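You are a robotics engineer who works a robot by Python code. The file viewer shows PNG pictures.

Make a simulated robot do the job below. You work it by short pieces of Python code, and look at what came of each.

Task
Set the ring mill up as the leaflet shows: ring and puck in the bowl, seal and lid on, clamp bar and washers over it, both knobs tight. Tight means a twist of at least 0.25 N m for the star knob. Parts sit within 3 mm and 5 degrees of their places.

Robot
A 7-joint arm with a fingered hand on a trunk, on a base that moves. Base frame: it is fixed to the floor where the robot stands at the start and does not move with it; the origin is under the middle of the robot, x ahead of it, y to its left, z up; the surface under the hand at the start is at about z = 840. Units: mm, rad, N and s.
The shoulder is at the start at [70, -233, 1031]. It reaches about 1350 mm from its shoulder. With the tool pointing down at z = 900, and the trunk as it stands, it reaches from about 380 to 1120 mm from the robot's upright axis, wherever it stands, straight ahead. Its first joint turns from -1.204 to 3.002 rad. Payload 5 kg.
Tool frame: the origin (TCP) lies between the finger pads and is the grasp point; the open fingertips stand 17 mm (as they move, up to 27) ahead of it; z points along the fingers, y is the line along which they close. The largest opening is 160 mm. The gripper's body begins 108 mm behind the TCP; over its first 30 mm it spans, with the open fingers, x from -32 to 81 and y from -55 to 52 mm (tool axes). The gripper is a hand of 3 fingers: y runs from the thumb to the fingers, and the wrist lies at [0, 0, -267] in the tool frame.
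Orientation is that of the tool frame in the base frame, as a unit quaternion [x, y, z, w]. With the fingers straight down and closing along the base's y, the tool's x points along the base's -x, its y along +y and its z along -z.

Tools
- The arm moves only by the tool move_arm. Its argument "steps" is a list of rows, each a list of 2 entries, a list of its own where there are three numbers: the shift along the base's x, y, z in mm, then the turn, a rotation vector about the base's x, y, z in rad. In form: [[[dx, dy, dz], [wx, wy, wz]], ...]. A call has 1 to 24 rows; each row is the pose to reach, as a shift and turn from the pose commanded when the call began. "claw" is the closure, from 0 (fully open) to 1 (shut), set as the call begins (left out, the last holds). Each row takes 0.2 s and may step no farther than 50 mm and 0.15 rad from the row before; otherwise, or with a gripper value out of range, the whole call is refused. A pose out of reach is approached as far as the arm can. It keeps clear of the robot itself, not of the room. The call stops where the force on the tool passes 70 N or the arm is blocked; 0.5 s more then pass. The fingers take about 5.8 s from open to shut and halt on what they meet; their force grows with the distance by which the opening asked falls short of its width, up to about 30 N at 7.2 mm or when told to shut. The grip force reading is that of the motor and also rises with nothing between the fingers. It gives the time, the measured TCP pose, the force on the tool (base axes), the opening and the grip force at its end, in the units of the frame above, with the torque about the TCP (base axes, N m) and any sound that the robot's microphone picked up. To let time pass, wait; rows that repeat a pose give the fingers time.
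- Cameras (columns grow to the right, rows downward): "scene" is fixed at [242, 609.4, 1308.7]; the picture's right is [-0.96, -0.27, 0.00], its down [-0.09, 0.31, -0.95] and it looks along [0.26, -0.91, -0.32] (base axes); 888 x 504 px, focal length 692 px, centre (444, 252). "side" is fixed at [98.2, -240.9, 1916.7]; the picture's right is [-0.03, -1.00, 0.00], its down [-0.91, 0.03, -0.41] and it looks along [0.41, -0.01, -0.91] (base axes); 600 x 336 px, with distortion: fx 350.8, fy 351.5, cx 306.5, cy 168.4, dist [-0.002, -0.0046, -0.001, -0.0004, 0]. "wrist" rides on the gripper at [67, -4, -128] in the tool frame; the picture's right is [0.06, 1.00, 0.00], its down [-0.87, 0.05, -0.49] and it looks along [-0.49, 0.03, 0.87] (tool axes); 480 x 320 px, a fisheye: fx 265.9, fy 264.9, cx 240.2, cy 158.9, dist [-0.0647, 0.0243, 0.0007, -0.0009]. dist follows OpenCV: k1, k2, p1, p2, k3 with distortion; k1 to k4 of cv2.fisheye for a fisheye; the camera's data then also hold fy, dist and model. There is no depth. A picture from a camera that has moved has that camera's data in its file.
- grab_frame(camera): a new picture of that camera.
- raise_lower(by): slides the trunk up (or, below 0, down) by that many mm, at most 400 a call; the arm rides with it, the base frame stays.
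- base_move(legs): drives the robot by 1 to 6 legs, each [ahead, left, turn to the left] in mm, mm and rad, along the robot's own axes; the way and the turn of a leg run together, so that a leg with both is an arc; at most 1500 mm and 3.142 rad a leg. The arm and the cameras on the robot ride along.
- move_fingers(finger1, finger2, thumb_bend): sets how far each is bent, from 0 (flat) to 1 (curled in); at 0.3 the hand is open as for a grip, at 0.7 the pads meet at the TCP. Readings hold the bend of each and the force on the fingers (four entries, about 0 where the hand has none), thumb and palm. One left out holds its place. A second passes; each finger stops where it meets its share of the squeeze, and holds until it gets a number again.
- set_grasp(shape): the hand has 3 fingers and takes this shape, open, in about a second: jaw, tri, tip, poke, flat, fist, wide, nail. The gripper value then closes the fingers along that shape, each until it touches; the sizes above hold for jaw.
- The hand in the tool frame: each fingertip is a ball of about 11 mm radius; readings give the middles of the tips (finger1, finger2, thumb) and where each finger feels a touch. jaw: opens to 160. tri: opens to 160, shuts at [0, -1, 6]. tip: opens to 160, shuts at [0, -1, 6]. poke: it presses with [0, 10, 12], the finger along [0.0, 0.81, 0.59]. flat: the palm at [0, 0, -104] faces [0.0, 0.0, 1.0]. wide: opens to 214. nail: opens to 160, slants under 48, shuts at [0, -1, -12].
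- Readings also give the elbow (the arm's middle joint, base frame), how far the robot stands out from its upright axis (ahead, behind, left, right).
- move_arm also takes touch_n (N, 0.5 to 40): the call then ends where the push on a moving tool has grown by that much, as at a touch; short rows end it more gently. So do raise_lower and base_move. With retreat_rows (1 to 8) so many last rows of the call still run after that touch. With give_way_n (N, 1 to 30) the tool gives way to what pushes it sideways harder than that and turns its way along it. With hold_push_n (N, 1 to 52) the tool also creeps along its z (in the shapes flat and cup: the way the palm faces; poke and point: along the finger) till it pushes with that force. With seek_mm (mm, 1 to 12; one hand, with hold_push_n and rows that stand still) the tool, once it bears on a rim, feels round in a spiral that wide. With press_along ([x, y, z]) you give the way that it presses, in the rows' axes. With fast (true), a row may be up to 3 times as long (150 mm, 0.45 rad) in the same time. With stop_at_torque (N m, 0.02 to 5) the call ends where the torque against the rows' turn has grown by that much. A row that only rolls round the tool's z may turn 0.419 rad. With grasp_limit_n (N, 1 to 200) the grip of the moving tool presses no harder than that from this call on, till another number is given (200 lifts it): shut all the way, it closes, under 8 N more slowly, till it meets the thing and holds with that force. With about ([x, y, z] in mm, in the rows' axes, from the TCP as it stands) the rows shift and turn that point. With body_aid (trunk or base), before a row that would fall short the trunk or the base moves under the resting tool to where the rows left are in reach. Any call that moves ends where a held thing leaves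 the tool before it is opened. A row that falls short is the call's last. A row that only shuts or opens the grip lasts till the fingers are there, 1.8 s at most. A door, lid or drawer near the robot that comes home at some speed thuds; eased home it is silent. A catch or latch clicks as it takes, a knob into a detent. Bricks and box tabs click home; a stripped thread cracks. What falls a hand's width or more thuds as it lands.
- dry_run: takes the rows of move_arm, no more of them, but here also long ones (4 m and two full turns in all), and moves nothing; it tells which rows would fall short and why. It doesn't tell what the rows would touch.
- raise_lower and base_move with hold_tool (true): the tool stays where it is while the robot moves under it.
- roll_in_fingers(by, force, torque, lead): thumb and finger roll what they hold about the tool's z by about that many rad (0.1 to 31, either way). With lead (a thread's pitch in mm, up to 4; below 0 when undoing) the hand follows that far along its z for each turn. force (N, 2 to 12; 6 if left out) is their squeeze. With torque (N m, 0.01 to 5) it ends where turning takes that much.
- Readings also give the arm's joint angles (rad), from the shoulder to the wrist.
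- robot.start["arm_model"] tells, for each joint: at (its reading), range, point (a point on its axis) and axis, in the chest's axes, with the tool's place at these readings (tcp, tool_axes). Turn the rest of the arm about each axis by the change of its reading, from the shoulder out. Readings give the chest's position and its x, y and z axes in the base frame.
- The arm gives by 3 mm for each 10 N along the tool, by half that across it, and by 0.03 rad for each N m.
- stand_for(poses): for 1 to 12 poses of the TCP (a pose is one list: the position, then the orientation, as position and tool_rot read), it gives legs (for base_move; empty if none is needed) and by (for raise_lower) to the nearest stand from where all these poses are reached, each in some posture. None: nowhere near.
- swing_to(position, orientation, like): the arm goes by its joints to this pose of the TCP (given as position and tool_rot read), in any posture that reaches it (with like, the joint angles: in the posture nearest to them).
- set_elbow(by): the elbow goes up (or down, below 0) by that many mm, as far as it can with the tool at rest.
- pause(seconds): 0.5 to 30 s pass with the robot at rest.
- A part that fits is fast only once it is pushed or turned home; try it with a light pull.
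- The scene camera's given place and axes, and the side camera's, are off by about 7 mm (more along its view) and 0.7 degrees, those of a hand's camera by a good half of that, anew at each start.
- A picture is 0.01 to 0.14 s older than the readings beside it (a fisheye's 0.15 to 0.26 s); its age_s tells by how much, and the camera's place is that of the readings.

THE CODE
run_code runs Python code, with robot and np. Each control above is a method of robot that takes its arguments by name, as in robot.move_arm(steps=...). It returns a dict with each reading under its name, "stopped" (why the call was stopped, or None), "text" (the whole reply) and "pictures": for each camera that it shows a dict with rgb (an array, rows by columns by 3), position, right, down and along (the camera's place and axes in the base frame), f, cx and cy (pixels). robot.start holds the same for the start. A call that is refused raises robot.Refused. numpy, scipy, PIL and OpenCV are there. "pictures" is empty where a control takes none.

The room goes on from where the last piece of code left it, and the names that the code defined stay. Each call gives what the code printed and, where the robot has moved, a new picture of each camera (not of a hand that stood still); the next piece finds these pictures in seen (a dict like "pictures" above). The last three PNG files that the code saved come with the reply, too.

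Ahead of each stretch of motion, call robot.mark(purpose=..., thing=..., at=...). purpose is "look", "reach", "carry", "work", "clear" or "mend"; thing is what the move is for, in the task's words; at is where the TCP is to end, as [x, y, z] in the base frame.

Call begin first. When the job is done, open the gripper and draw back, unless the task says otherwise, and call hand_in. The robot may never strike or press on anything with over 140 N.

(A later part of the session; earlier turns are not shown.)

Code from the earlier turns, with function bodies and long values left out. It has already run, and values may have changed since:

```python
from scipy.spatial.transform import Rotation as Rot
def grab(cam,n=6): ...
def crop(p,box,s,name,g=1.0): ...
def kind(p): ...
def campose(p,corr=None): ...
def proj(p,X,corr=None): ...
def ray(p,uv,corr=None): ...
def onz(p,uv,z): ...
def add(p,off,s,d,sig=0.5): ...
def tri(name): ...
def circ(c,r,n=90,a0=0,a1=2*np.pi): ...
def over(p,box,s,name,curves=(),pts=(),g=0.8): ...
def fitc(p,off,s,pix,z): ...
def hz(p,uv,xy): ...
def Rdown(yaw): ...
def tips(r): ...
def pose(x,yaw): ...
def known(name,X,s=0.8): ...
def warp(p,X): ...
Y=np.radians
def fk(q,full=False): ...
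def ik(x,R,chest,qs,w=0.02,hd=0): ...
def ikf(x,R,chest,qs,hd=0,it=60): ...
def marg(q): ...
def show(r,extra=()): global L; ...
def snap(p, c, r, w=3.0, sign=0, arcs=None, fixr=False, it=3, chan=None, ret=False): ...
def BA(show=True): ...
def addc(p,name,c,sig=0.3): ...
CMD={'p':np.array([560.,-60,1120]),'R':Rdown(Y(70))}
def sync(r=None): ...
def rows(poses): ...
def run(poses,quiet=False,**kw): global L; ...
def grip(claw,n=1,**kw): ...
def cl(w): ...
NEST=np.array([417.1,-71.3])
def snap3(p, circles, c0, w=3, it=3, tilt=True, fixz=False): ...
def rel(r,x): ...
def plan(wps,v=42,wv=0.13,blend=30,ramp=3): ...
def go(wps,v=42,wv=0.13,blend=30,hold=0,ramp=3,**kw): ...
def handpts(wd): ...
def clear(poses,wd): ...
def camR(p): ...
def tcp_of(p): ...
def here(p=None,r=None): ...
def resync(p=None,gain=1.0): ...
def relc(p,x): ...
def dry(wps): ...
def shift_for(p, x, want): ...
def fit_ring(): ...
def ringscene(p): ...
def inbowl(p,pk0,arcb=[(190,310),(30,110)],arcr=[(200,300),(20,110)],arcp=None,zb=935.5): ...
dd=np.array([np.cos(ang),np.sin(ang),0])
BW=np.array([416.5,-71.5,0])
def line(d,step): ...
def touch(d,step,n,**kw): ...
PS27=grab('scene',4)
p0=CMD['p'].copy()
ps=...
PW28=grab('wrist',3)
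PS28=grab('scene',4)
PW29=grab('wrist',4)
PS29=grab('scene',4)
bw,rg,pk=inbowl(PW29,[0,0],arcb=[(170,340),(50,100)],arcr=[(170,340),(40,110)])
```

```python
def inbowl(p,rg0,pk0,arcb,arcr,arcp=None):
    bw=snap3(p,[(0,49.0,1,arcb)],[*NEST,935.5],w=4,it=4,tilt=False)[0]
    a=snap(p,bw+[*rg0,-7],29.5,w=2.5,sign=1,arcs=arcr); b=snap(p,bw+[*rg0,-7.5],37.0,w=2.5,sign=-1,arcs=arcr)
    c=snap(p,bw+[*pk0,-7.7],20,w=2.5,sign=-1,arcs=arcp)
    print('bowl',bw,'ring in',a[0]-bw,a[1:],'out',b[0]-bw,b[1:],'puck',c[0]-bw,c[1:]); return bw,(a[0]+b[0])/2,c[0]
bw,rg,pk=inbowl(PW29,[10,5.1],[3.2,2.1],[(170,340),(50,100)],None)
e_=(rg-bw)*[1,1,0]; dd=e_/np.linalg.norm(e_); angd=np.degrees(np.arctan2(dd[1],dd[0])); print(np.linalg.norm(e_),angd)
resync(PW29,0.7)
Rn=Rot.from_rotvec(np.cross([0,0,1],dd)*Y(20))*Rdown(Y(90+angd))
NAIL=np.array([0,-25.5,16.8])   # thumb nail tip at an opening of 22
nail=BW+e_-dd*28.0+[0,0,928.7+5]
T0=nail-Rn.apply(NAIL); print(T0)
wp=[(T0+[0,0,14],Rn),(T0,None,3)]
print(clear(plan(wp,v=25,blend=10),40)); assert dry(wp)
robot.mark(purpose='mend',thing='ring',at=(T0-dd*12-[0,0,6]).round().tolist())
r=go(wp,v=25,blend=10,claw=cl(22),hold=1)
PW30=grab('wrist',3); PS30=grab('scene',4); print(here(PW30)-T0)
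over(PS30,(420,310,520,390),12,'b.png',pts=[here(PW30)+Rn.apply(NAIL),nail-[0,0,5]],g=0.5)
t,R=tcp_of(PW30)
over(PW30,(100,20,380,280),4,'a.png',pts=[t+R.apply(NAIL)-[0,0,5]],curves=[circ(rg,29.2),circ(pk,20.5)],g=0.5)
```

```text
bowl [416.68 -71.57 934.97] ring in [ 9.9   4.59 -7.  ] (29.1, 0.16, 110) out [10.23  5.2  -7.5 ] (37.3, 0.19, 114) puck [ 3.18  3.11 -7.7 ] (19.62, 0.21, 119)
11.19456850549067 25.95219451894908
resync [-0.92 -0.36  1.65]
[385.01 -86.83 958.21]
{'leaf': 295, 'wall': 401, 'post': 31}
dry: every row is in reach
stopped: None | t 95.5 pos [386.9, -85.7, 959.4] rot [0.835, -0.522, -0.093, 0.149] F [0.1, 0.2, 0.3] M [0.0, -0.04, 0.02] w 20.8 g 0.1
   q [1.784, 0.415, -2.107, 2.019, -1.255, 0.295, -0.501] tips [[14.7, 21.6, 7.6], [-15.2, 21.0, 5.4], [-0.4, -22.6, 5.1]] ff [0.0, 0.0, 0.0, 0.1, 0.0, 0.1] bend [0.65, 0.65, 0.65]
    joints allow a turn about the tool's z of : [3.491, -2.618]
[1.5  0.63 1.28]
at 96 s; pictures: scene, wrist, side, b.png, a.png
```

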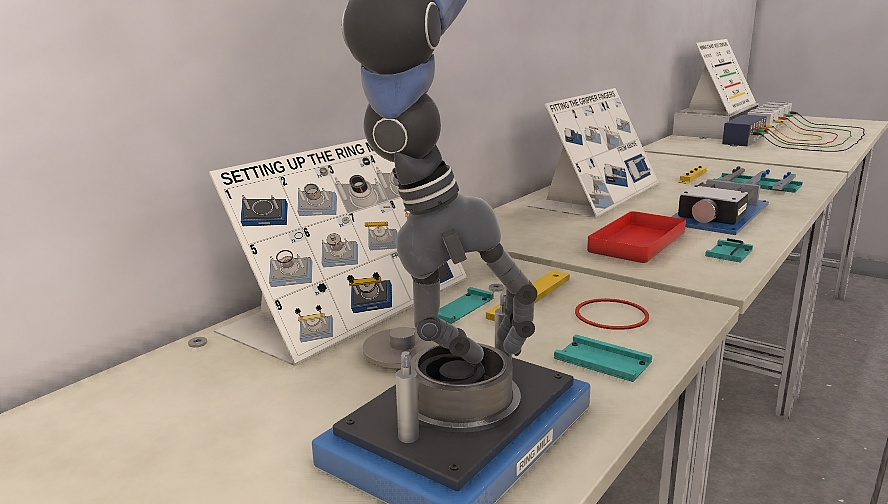

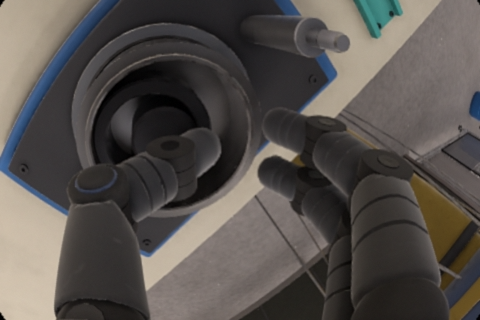

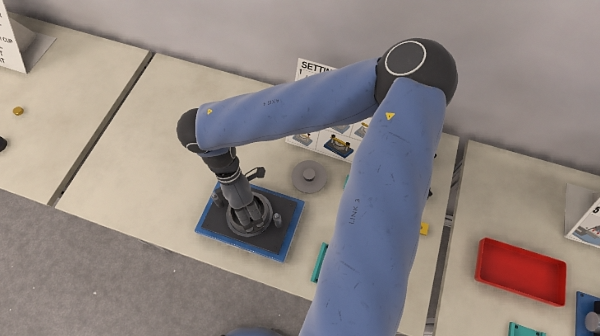

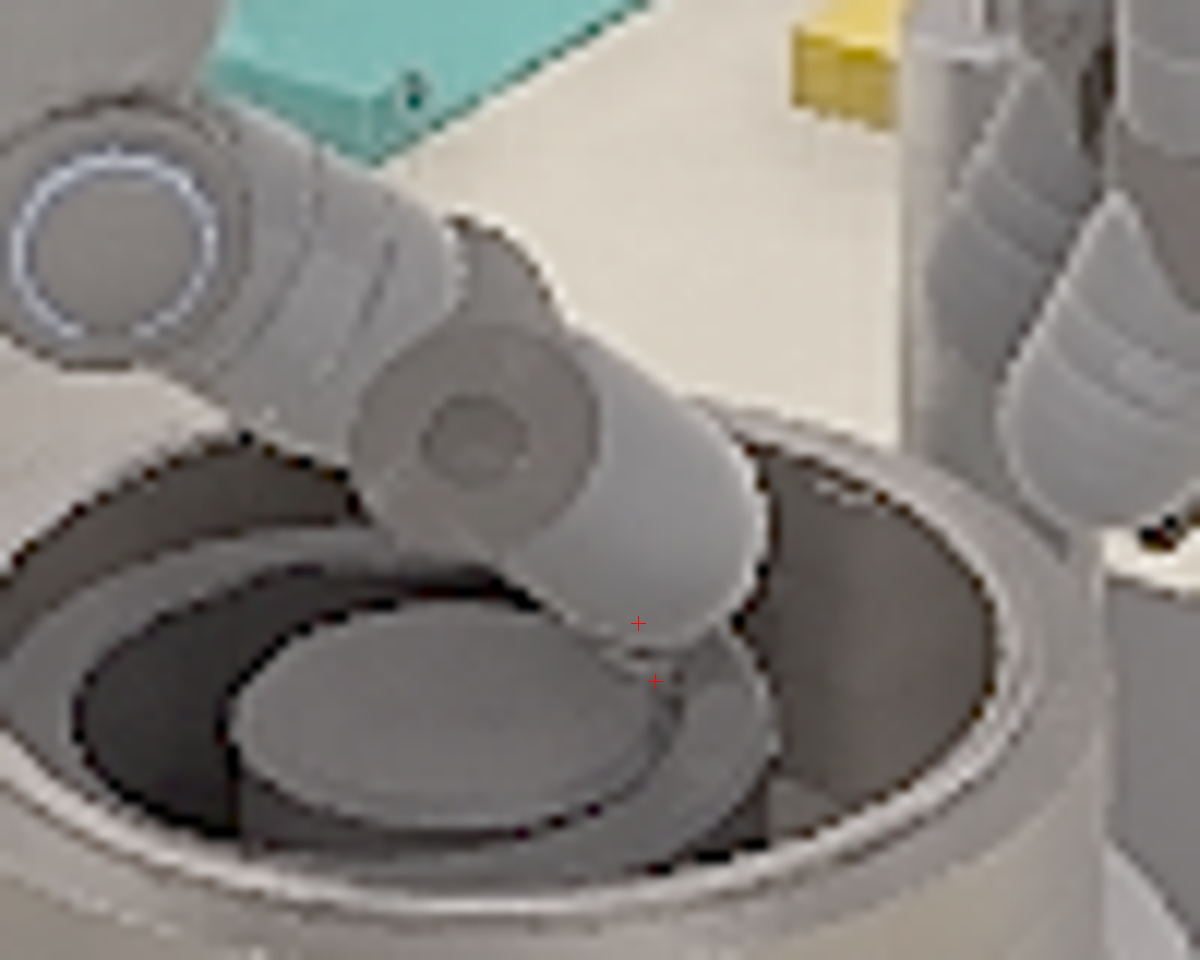

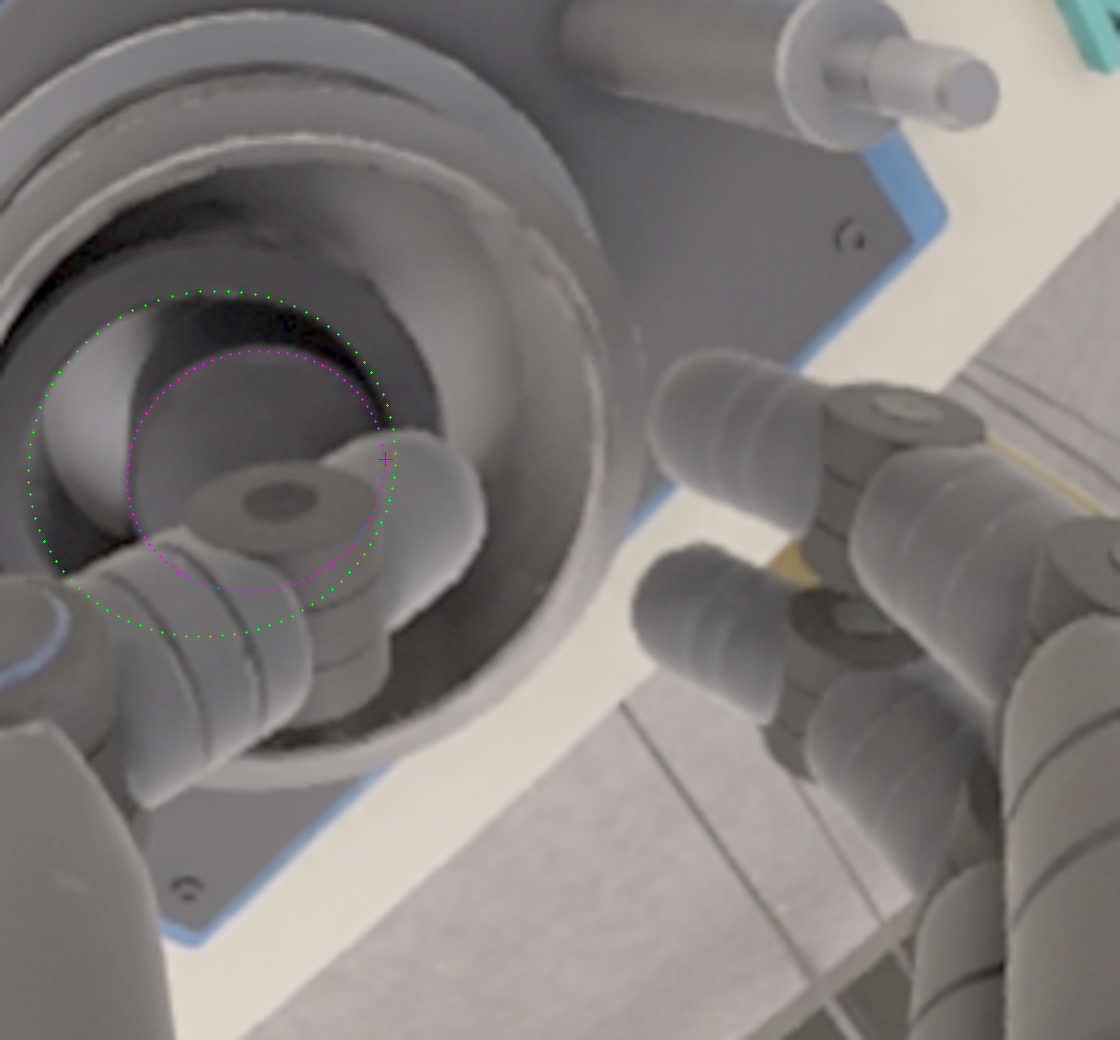

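```python
resync(PW30,0.8)
r=touch([0,0,-10],1.2,3.0)
p0=CMD['p'].copy()
ps=[(p0-dd*a-[0,0,b],CMD['R']) for a,b in [(0.3,1.0),(1.2,1.7),(2.3,2.0),(3.5,2.2),(5,2.2),(6.5,2.2),(8,2.2),(9.5,2.2),(10.5,2.2),(10.5,2.2)]]
r=run(ps)
PW31=grab('wrist',3); PS31=grab('scene',4)
print(ringscene(PS31))
over(PS31,(410,310,510,390),12,'b.png',curves=[circ([416.5,-71.2,928.3],29.2),circ([416.5,-71.2,928.3],37.4),circ([416.5,-71.2,927.7],20.2)],g=0.5)
crop(PW31,(60,20,340,280),4,'a.png',g=0.5)
```

```text
resync [1.5  0.63 1.28]
stopped: stopped in row 5: the force on the tool changed by as much as was asked; the commanded pose now lies on the row's line, as far along as the tool got | t 97.1 pos [384.6, -86.5, 955.4] rot [0.834, -0.523, -0.092, 0.148] F [0.1, 1.1, 0.8] M [-0.02, -0.01, 0.0] w 21.5 g 0.0
   q [1.778, 0.415, -2.107, 2.018, -1.253, 0.288, -0.499] tips [[14.7, 21.6, 7.6], [-15.2, 21.0, 5.4], [-0.4, -22.6, 5.1]] ff [0.1, 0.1, 0.0, 0.0, 1.3, 0.1] bend [0.65, 0.65, 0.64]
    touch : [None, None, [-2.5, -27.1, 18.1]]
    joints allow a turn about the tool's z of : [3.491, -2.618]
    stopped in row 5 : the force on the tool changed by as much as was asked; the commanded pose now lies on the row's line, as far along as the tool got
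stopped: None | t 99.2 pos [376.6, -90.4, 954.1] rot [0.835, -0.523, -0.09, 0.147] F [2.3, 0.3, 3.1] M [0.04, -0.1, -0.04] w 20.9 g 0.1
   q [1.775, 0.424, -2.107, 2.04, -1.25, 0.274, -0.487] tips [[14.7, 21.6, 7.6], [-15.2, 21.0, 5.4], [-0.4, -22.6, 5.1]] ff [0.0, 0.1, 0.1, 0.1, 4.3, 0.1] bend [0.65, 0.65, 0.65]
    touch : [None, None, [-1.5, -24.0, 17.0]]
    joints allow a turn about the tool's z of : [3.491, -2.618]
((array([418.06, -69.55, 928.3 ]), 37.3, 0.3, 34), (array([417.76, -68.95, 928.3 ]), 29.2, 0.11, 47))
at 99 s; pictures: scene, wrist, side, b.png, a.png
```

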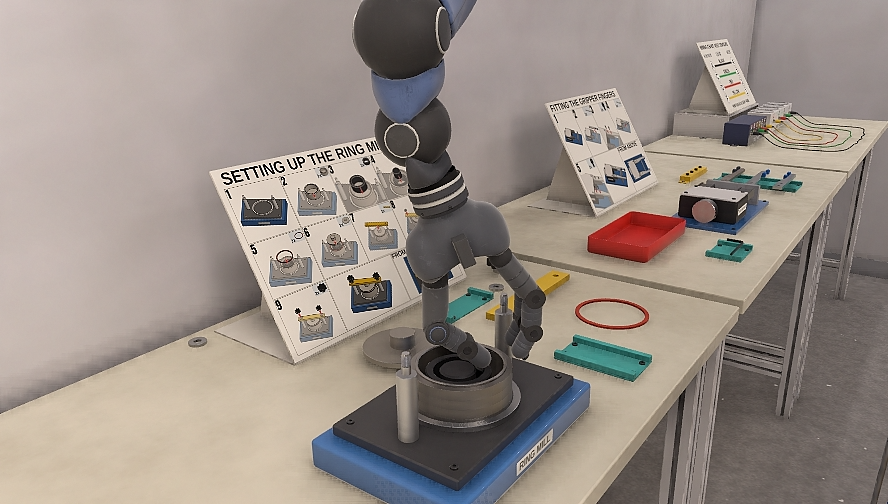

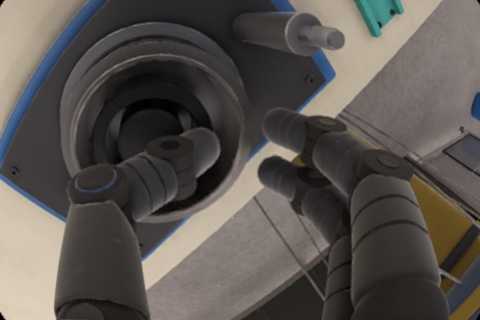

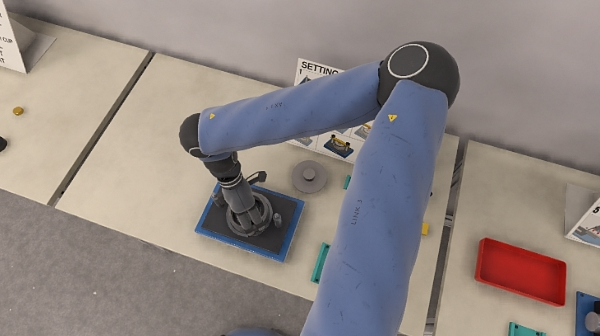

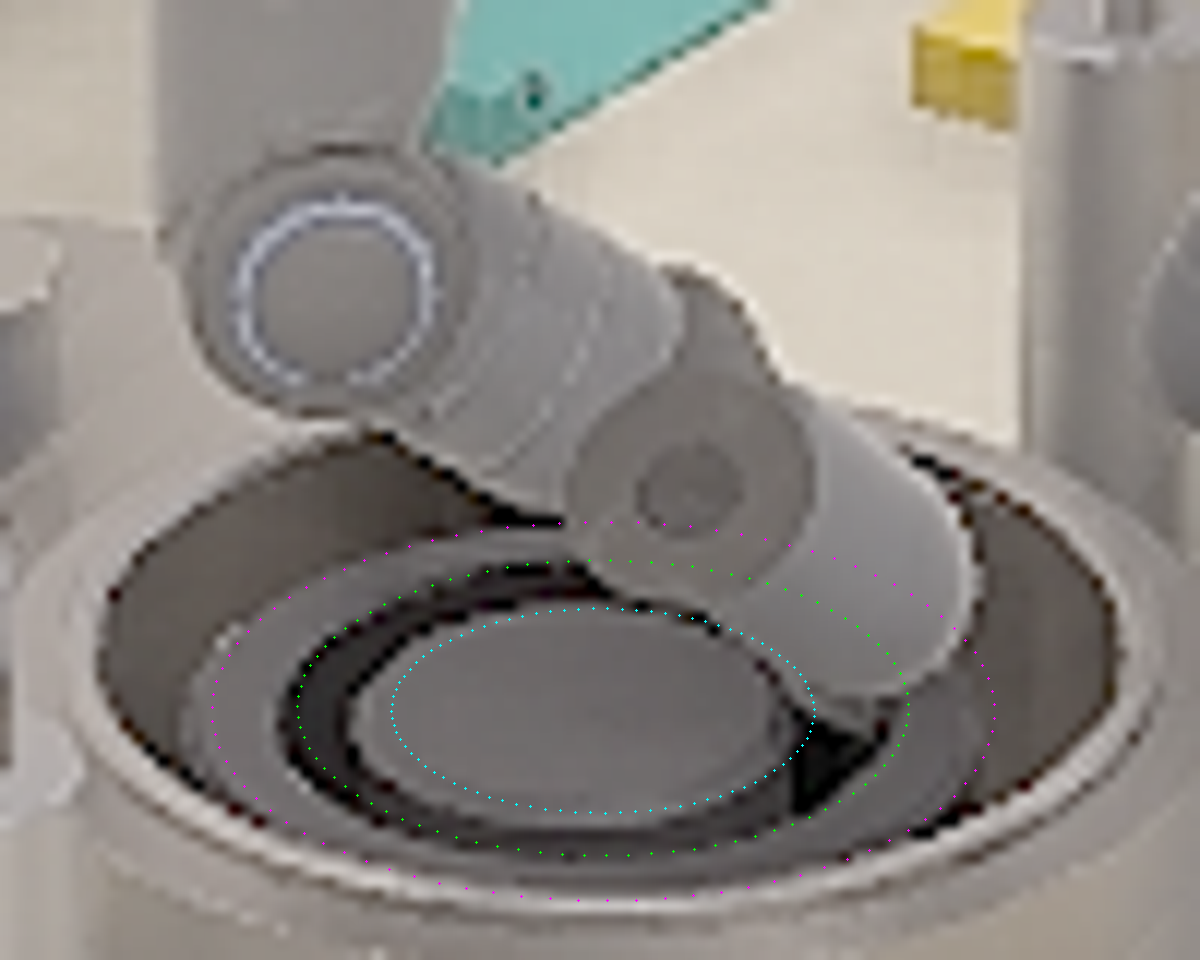

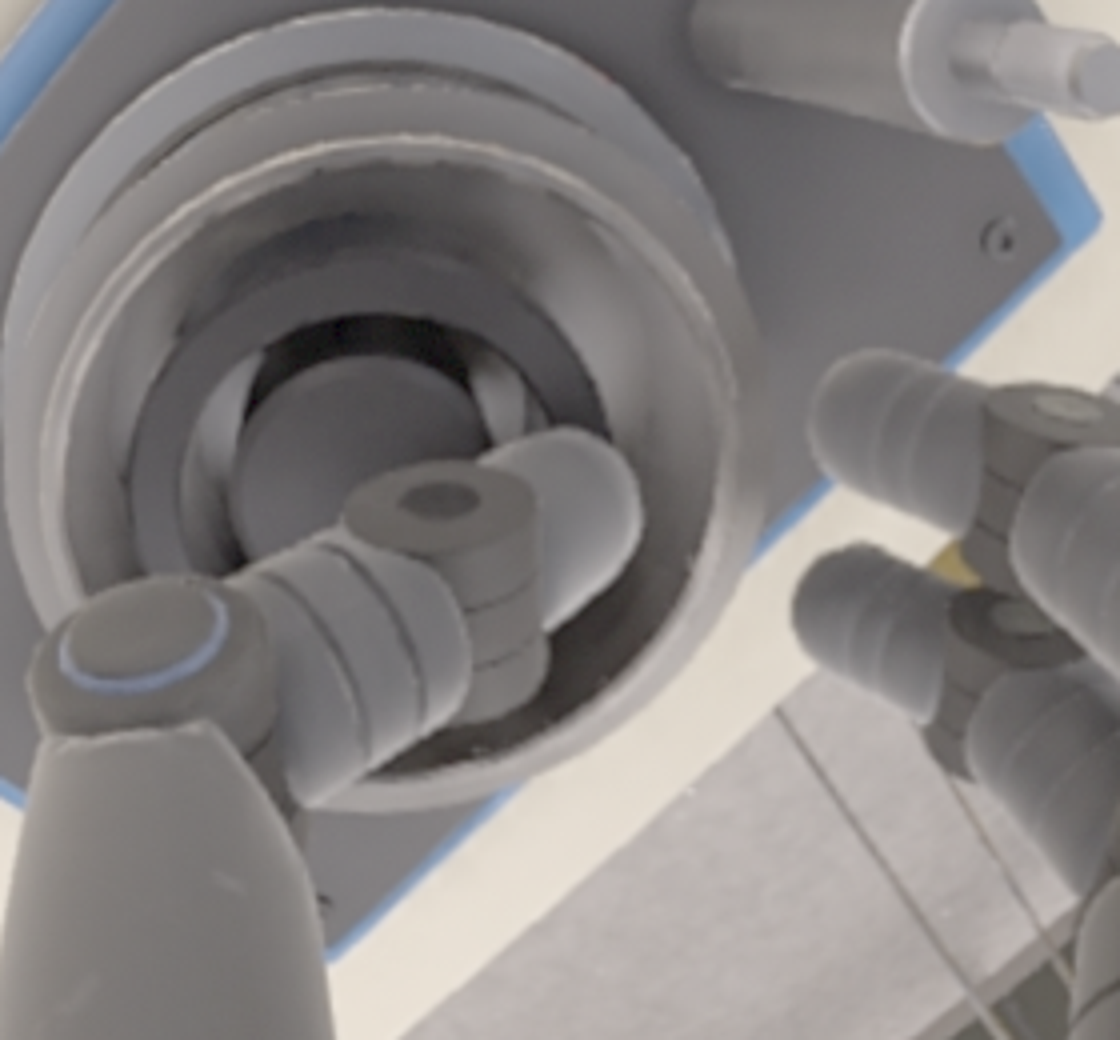

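```python
p0=CMD['p'].copy(); zlow=p0[2]+Rn.apply(NAIL)[2]
d2=np.array([np.cos(Y(38)),np.sin(Y(38)),0])
r=run([(p0-d2*a,CMD['R']) for a in (1,2,2)])
Rn2=Rot.from_rotvec(np.cross([0,0,1],d2)*Y(20))*Rdown(Y(128))
nail=BW+d2*27.0+[0,0,zlow+0.6]; T1=nail-Rn2.apply(NAIL)
wp=[(CMD['p']+d2*.7+[0,0,16],None,2),(T1+[0,0,16],Rn2),(T1+[0,0,4],None,3)]
print(clear(plan(wp,v=20,blend=8),30))
robot.mark(purpose='mend',thing='puck',at=(T1-d2*6).round().tolist())
r=go(wp,v=20,blend=8,hold=1)
PW32=grab('wrist',3); PS32=grab('scene',4); print(here(PW32)-CMD['p']); print(ringscene(PS32))
over(PS32,(400,310,500,390),12,'b.png',pts=[here(PW32)+Rn2.apply(NAIL),BW+d2*27+[0,0,928.5]],curves=[circ([416.5,-71.2,928.3],29.2),circ([416.5,-71.2,928.3],37.4),circ([416.5,-71.2,927.7],20.2)],g=0.5)
t,R=tcp_of(PW32)
bw,rg,pk=inbowl(PW32,[0,0],[3.2,2.8],[(240,370),(90,160)],[(260,370),(100,160)],[(270,360),(110,190)])
over(PW32,(100,20,380,280),4,'a.png',pts=[t+R.apply(NAIL)-[0,0,3]],curves=[circ(rg,29.2),circ(pk,20.5),circ(bw,49)],g=0.5)
```

```text
stopped: None | t 100.1 pos [375.2, -90.9, 953.6] rot [0.835, -0.523, -0.09, 0.147] F [1.7, 1.7, 2.0] M [0.05, -0.13, 0.01] w 22.1 g 0.1
   q [1.773, 0.428, -2.107, 2.046, -1.25, 0.272, -0.485] tips [[14.7, 21.6, 7.6], [-15.2, 21.0, 5.4], [0.2, -22.7, 4.7]] ff [0.0, 0.1, 0.0, 0.1, 3.2, 0.1] bend [0.65, 0.65, 0.64]
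    touch : [None, None, [1.1, -23.7, 16.3]]
    joints allow a turn about the tool's z of : [3.491, -2.618]
{'leaf': 281, 'wall': 393, 'post': 30}
stopped: None | t 102.1 pos [422.3, -65.0, 956.5] rot [0.885, -0.433, -0.076, 0.157] F [0.3, 0.0, 0.3] M [0.02, -0.01, 0.0] w 19.9 g 0.1
   q [1.798, 0.321, -2.128, 1.932, -1.276, 0.304, -0.712] tips [[14.7, 21.6, 7.6], [-15.2, 21.0, 5.4], [-0.1, -23.2, 4.9]] ff [0.0, 0.1, 0.1, 0.0, 0.0, 0.0] bend [0.65, 0.65, 0.65]
    joints allow a turn about the tool's z of : [3.665, -2.269]
[-1.43  1.03 -1.08]
((array([415.89, -71.56, 928.3 ]), 37.3, 0.34, 27), (array([415.57, -71.24, 928.3 ]), 29.2, 0.11, 34))
bowl [418.59 -70.44 938.3 ] ring in [-2.16  0.5  -7.  ] (28.21, 0.24, 52) out [-2.31  0.25 -7.5 ] (37.13, 0.16, 45) puck [ 1.78  1.13 -7.7 ] (20.61, 0.1, 57)
at 102 s; pictures: scene, wrist, side, b.png, a.png
```

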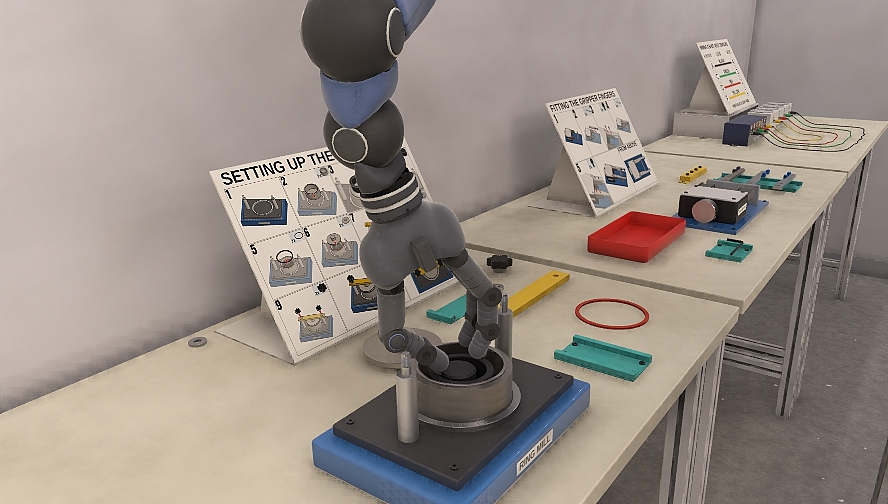

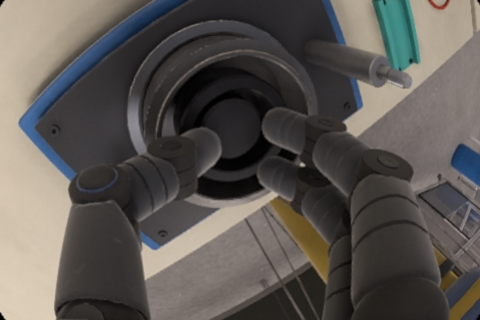

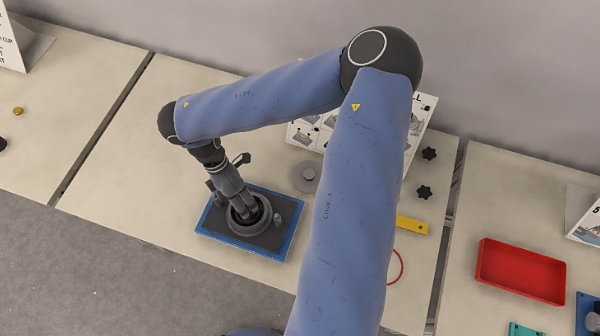

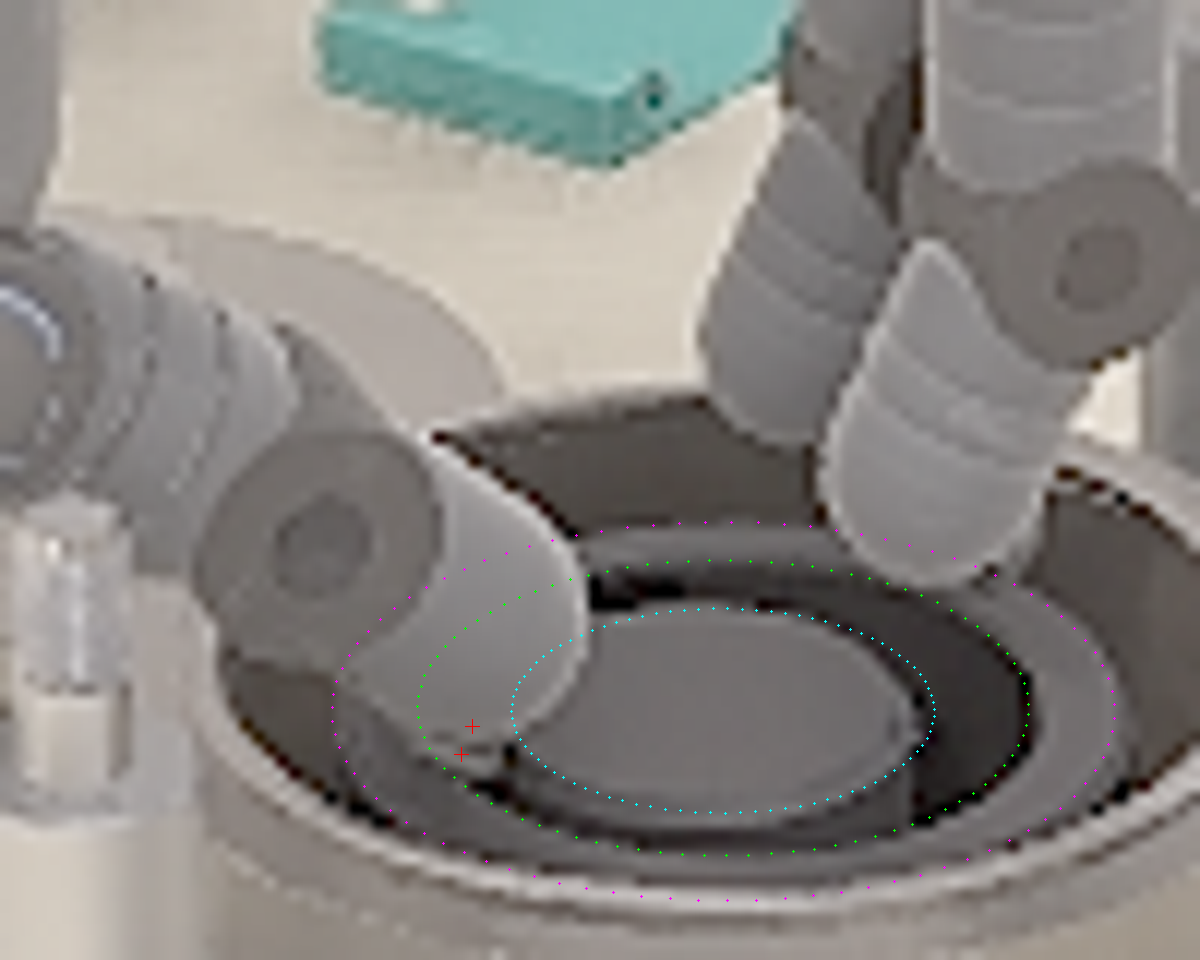

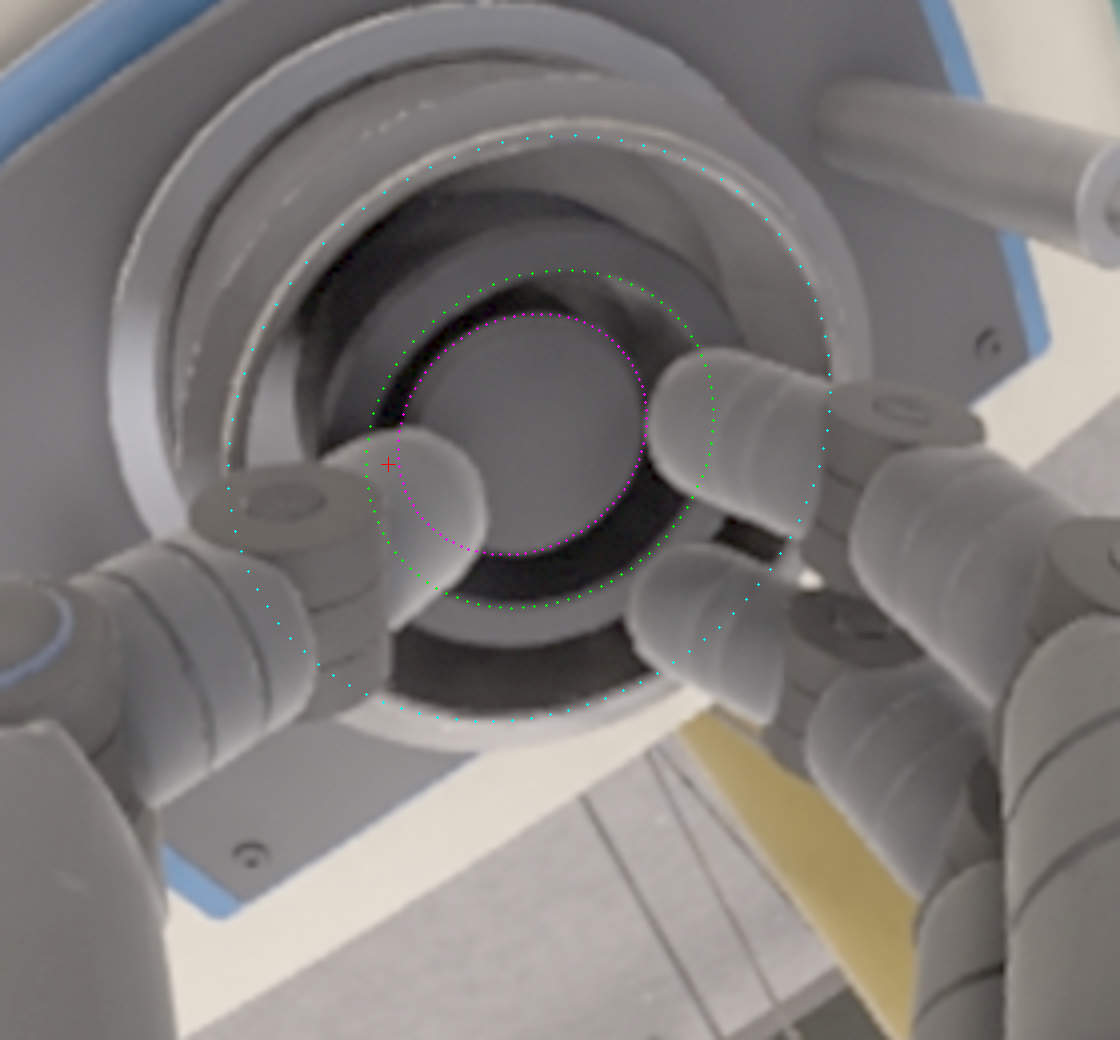

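```python
p0=CMD['p'].copy()
ps=[(p0-d2*a-[0,0,b],CMD['R']) for a,b in [(0,1.5),(0.3,2.8),(1.3,3.4),(2.6,3.5),(3.9,3.5),(5.2,3.5),(6.1,3.5),(6.1,3.5)]]
r=run(ps)
PS33=grab('scene',4); PW33=grab('wrist',3)
print(snap(PS32,[419,-69.5,927.7],19.5,w=2,sign=-1,arcs=[(60,290)]),snap(PS33,[416.5,-71.2,927.7],19.5,w=2,sign=-1,arcs=[(60,140),(250,290)]))
over(PS33,(400,310,500,390),12,'b.png',curves=[circ([416.5,-71.2,928.3],29.2),circ([416.5,-71.2,928.3],37.4),circ([416.5,-71.2,927.7],20.2)],g=0.5)
bw,rg,pk=inbowl(PW33,[-1,0],[0,0],[(240,370),(90,160)],[(260,370),(100,160)],[(270,360),(110,190)])
over(PW33,(100,20,380,280),4,'a.png',curves=[circ(rg,29.2),circ(rg,20.5),circ(bw,49)],g=0.5)
```

```text
stopped: None | t 104.6 pos [417.2, -71.3, 954.7] rot [0.884, -0.433, -0.075, 0.156] F [0.3, 0.6, 0.2] M [0.01, -0.03, 0.0] w 21.3 g 0.0
   q [1.794, 0.332, -2.129, 1.943, -1.274, 0.293, -0.709] tips [[14.7, 21.6, 7.6], [-15.2, 21.0, 5.4], [-0.1, -23.2, 4.9]] ff [0.0, 0.0, 0.0, 0.1, 0.9, 0.1] bend [0.65, 0.65, 0.65]
    touch : [None, None, [0.8, -26.6, 19.3]]
    joints allow a turn about the tool's z of : [3.665, -2.269]
(array([419.81, -69.  , 927.7 ]), 22.11, 0.11, 77) (array([414.92, -72.48, 927.7 ]), 21.85, 0.09, 41)
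bowl [419.1  -71.37 939.46] ring in [-1.51  1.32 -7.  ] (28.82, 0.31, 35) out [-2.71  0.38 -7.5 ] (37.35, 0.15, 46) puck [-2.16 -1.75 -7.7 ] (20.62, 0.1, 57)
at 105 s; pictures: scene, wrist, side, b.png, a.png
```

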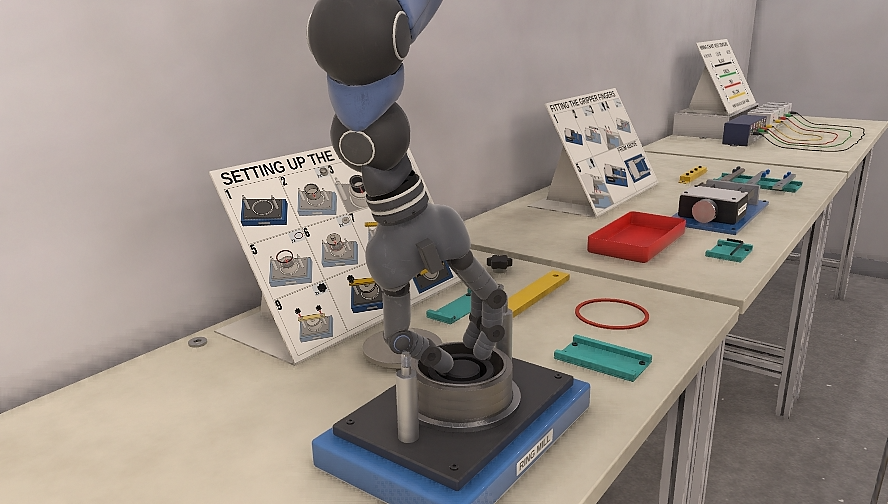

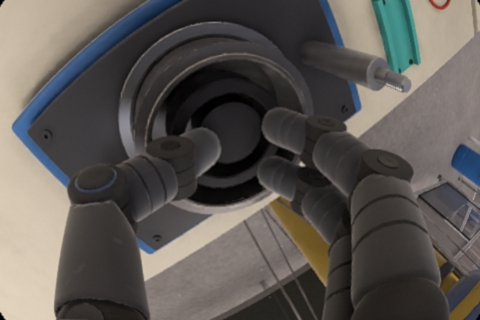

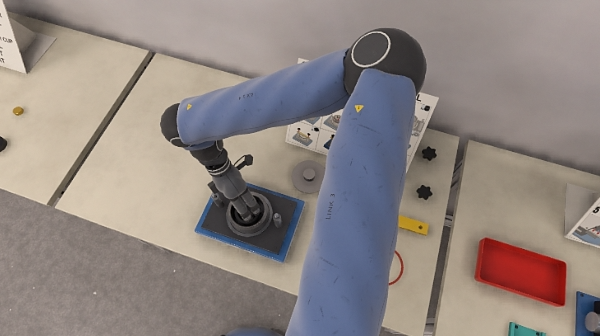

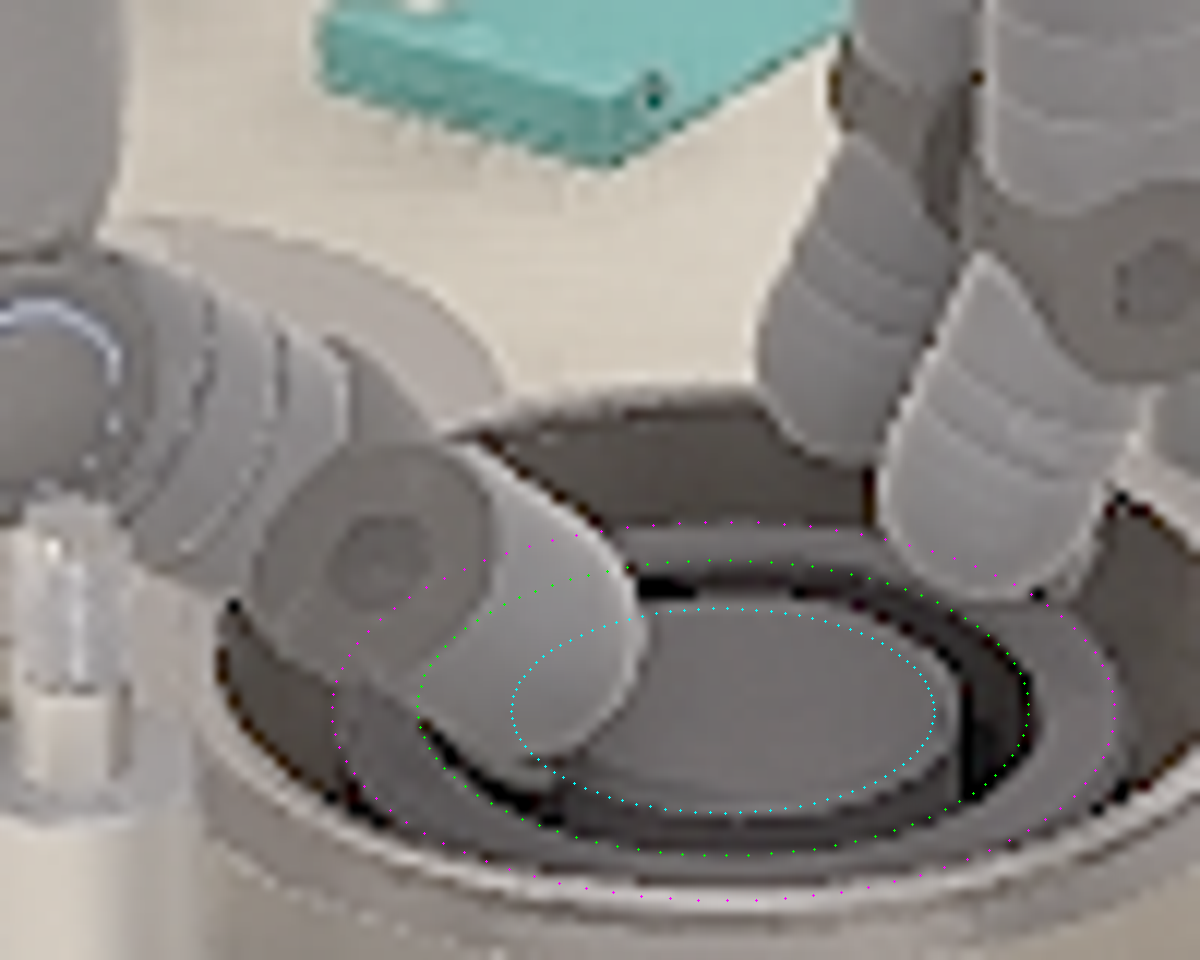

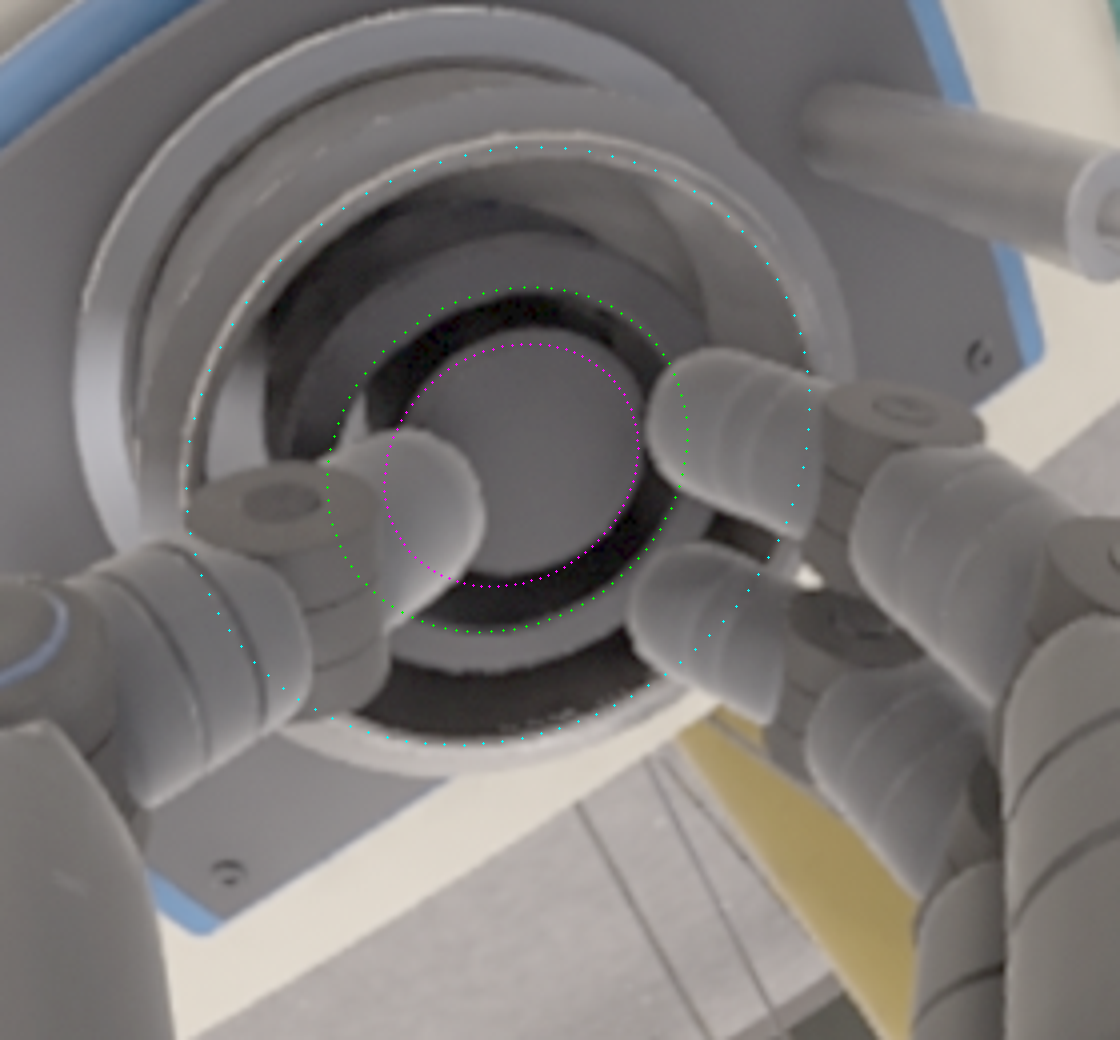

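```python
robot.mark(purpose='clear',thing='puck',at=[417,-71,1010])
r=go([(CMD['p']+d2*1.5+[0,0,16],None,4),((*NEST,1012),Rdown(Y(70)))],v=30,blend=10,hold=1)
PW34=grab('wrist',5); PS34=grab('scene',5); print(here(PW34)-CMD['p'])
bw,rg,pk=inbowl(PW34,[-1,0],[-1.5,-1.3],[(180,330),(55,85)],[(170,340),(45,95)],[(0,130),(170,360)])
print('nest',snap(PW34,[*NEST,bw[2]-39.8],70.6,w=3,sign=-1,arcs=[(180,320)],fixr=True)[0]-bw)
b=snap(PS34,[*NEST,935.5],48.7,w=2,sign=1); print(b, snap(PS34,[*NEST,928.3],29.2,w=2,sign=1)[0]-b[0], snap(PS34,[415,-72,927.7],21,w=2,sign=-1)[0]-b[0])
over(PS34,(405,320,505,400),12,'b.png',curves=[circ([416.5,-71.2,928.3],29.2),circ([416.5,-71.2,928.3],20.2),circ([416.5,-71.2,935.6],48.7)],g=0.5)
over(PW34,(160,30,320,190),7,'a.png',curves=[circ(bw-[0,0,7],29.2),circ(bw-[0,0,7],37.3),circ(bw,49),circ(bw+[0,0,-7],20.7,40)],g=0.5)
```

```text
stopped: None | t 107.5 pos [414.1, -71.5, 1012.0] rot [-0.574, 0.819, 0.002, 0.001] F [-0.1, -1.0, -0.1] M [0.03, 0.0, 0.0] w 22.3 g 0.1
   q [1.831, 0.548, -1.995, 2.203, -1.211, 0.012, 0.386] tips [[14.7, 21.6, 7.6], [-15.2, 21.0, 5.4], [-0.1, -23.2, 4.9]] ff [0.0, 0.0, 0.0, 0.0, 0.0, 0.2] bend [0.65, 0.65, 0.64]
    joints allow a turn about the tool's z of : [2.618, -3.316]
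[-2.15 -0.82  0.53]
bowl [417.35 -71.39 937.32] ring in [-0.45  1.12 -7.  ] (28.9, 0.18, 51) out [-0.86  2.08 -7.5 ] (37.19, 0.15, 72) puck [-0.79 -1.22 -7.7 ] (21.1, 0.12, 84)
nest [  1.76   0.68 -39.8 ]
(array([416.12, -71.72, 935.5 ]), 48.86, 0.12, 120) [-1.06  1.26 -7.2 ] [-1.08 -0.47 -7.8 ]
at 108 s; pictures: scene, wrist, side, b.png, a.png
```

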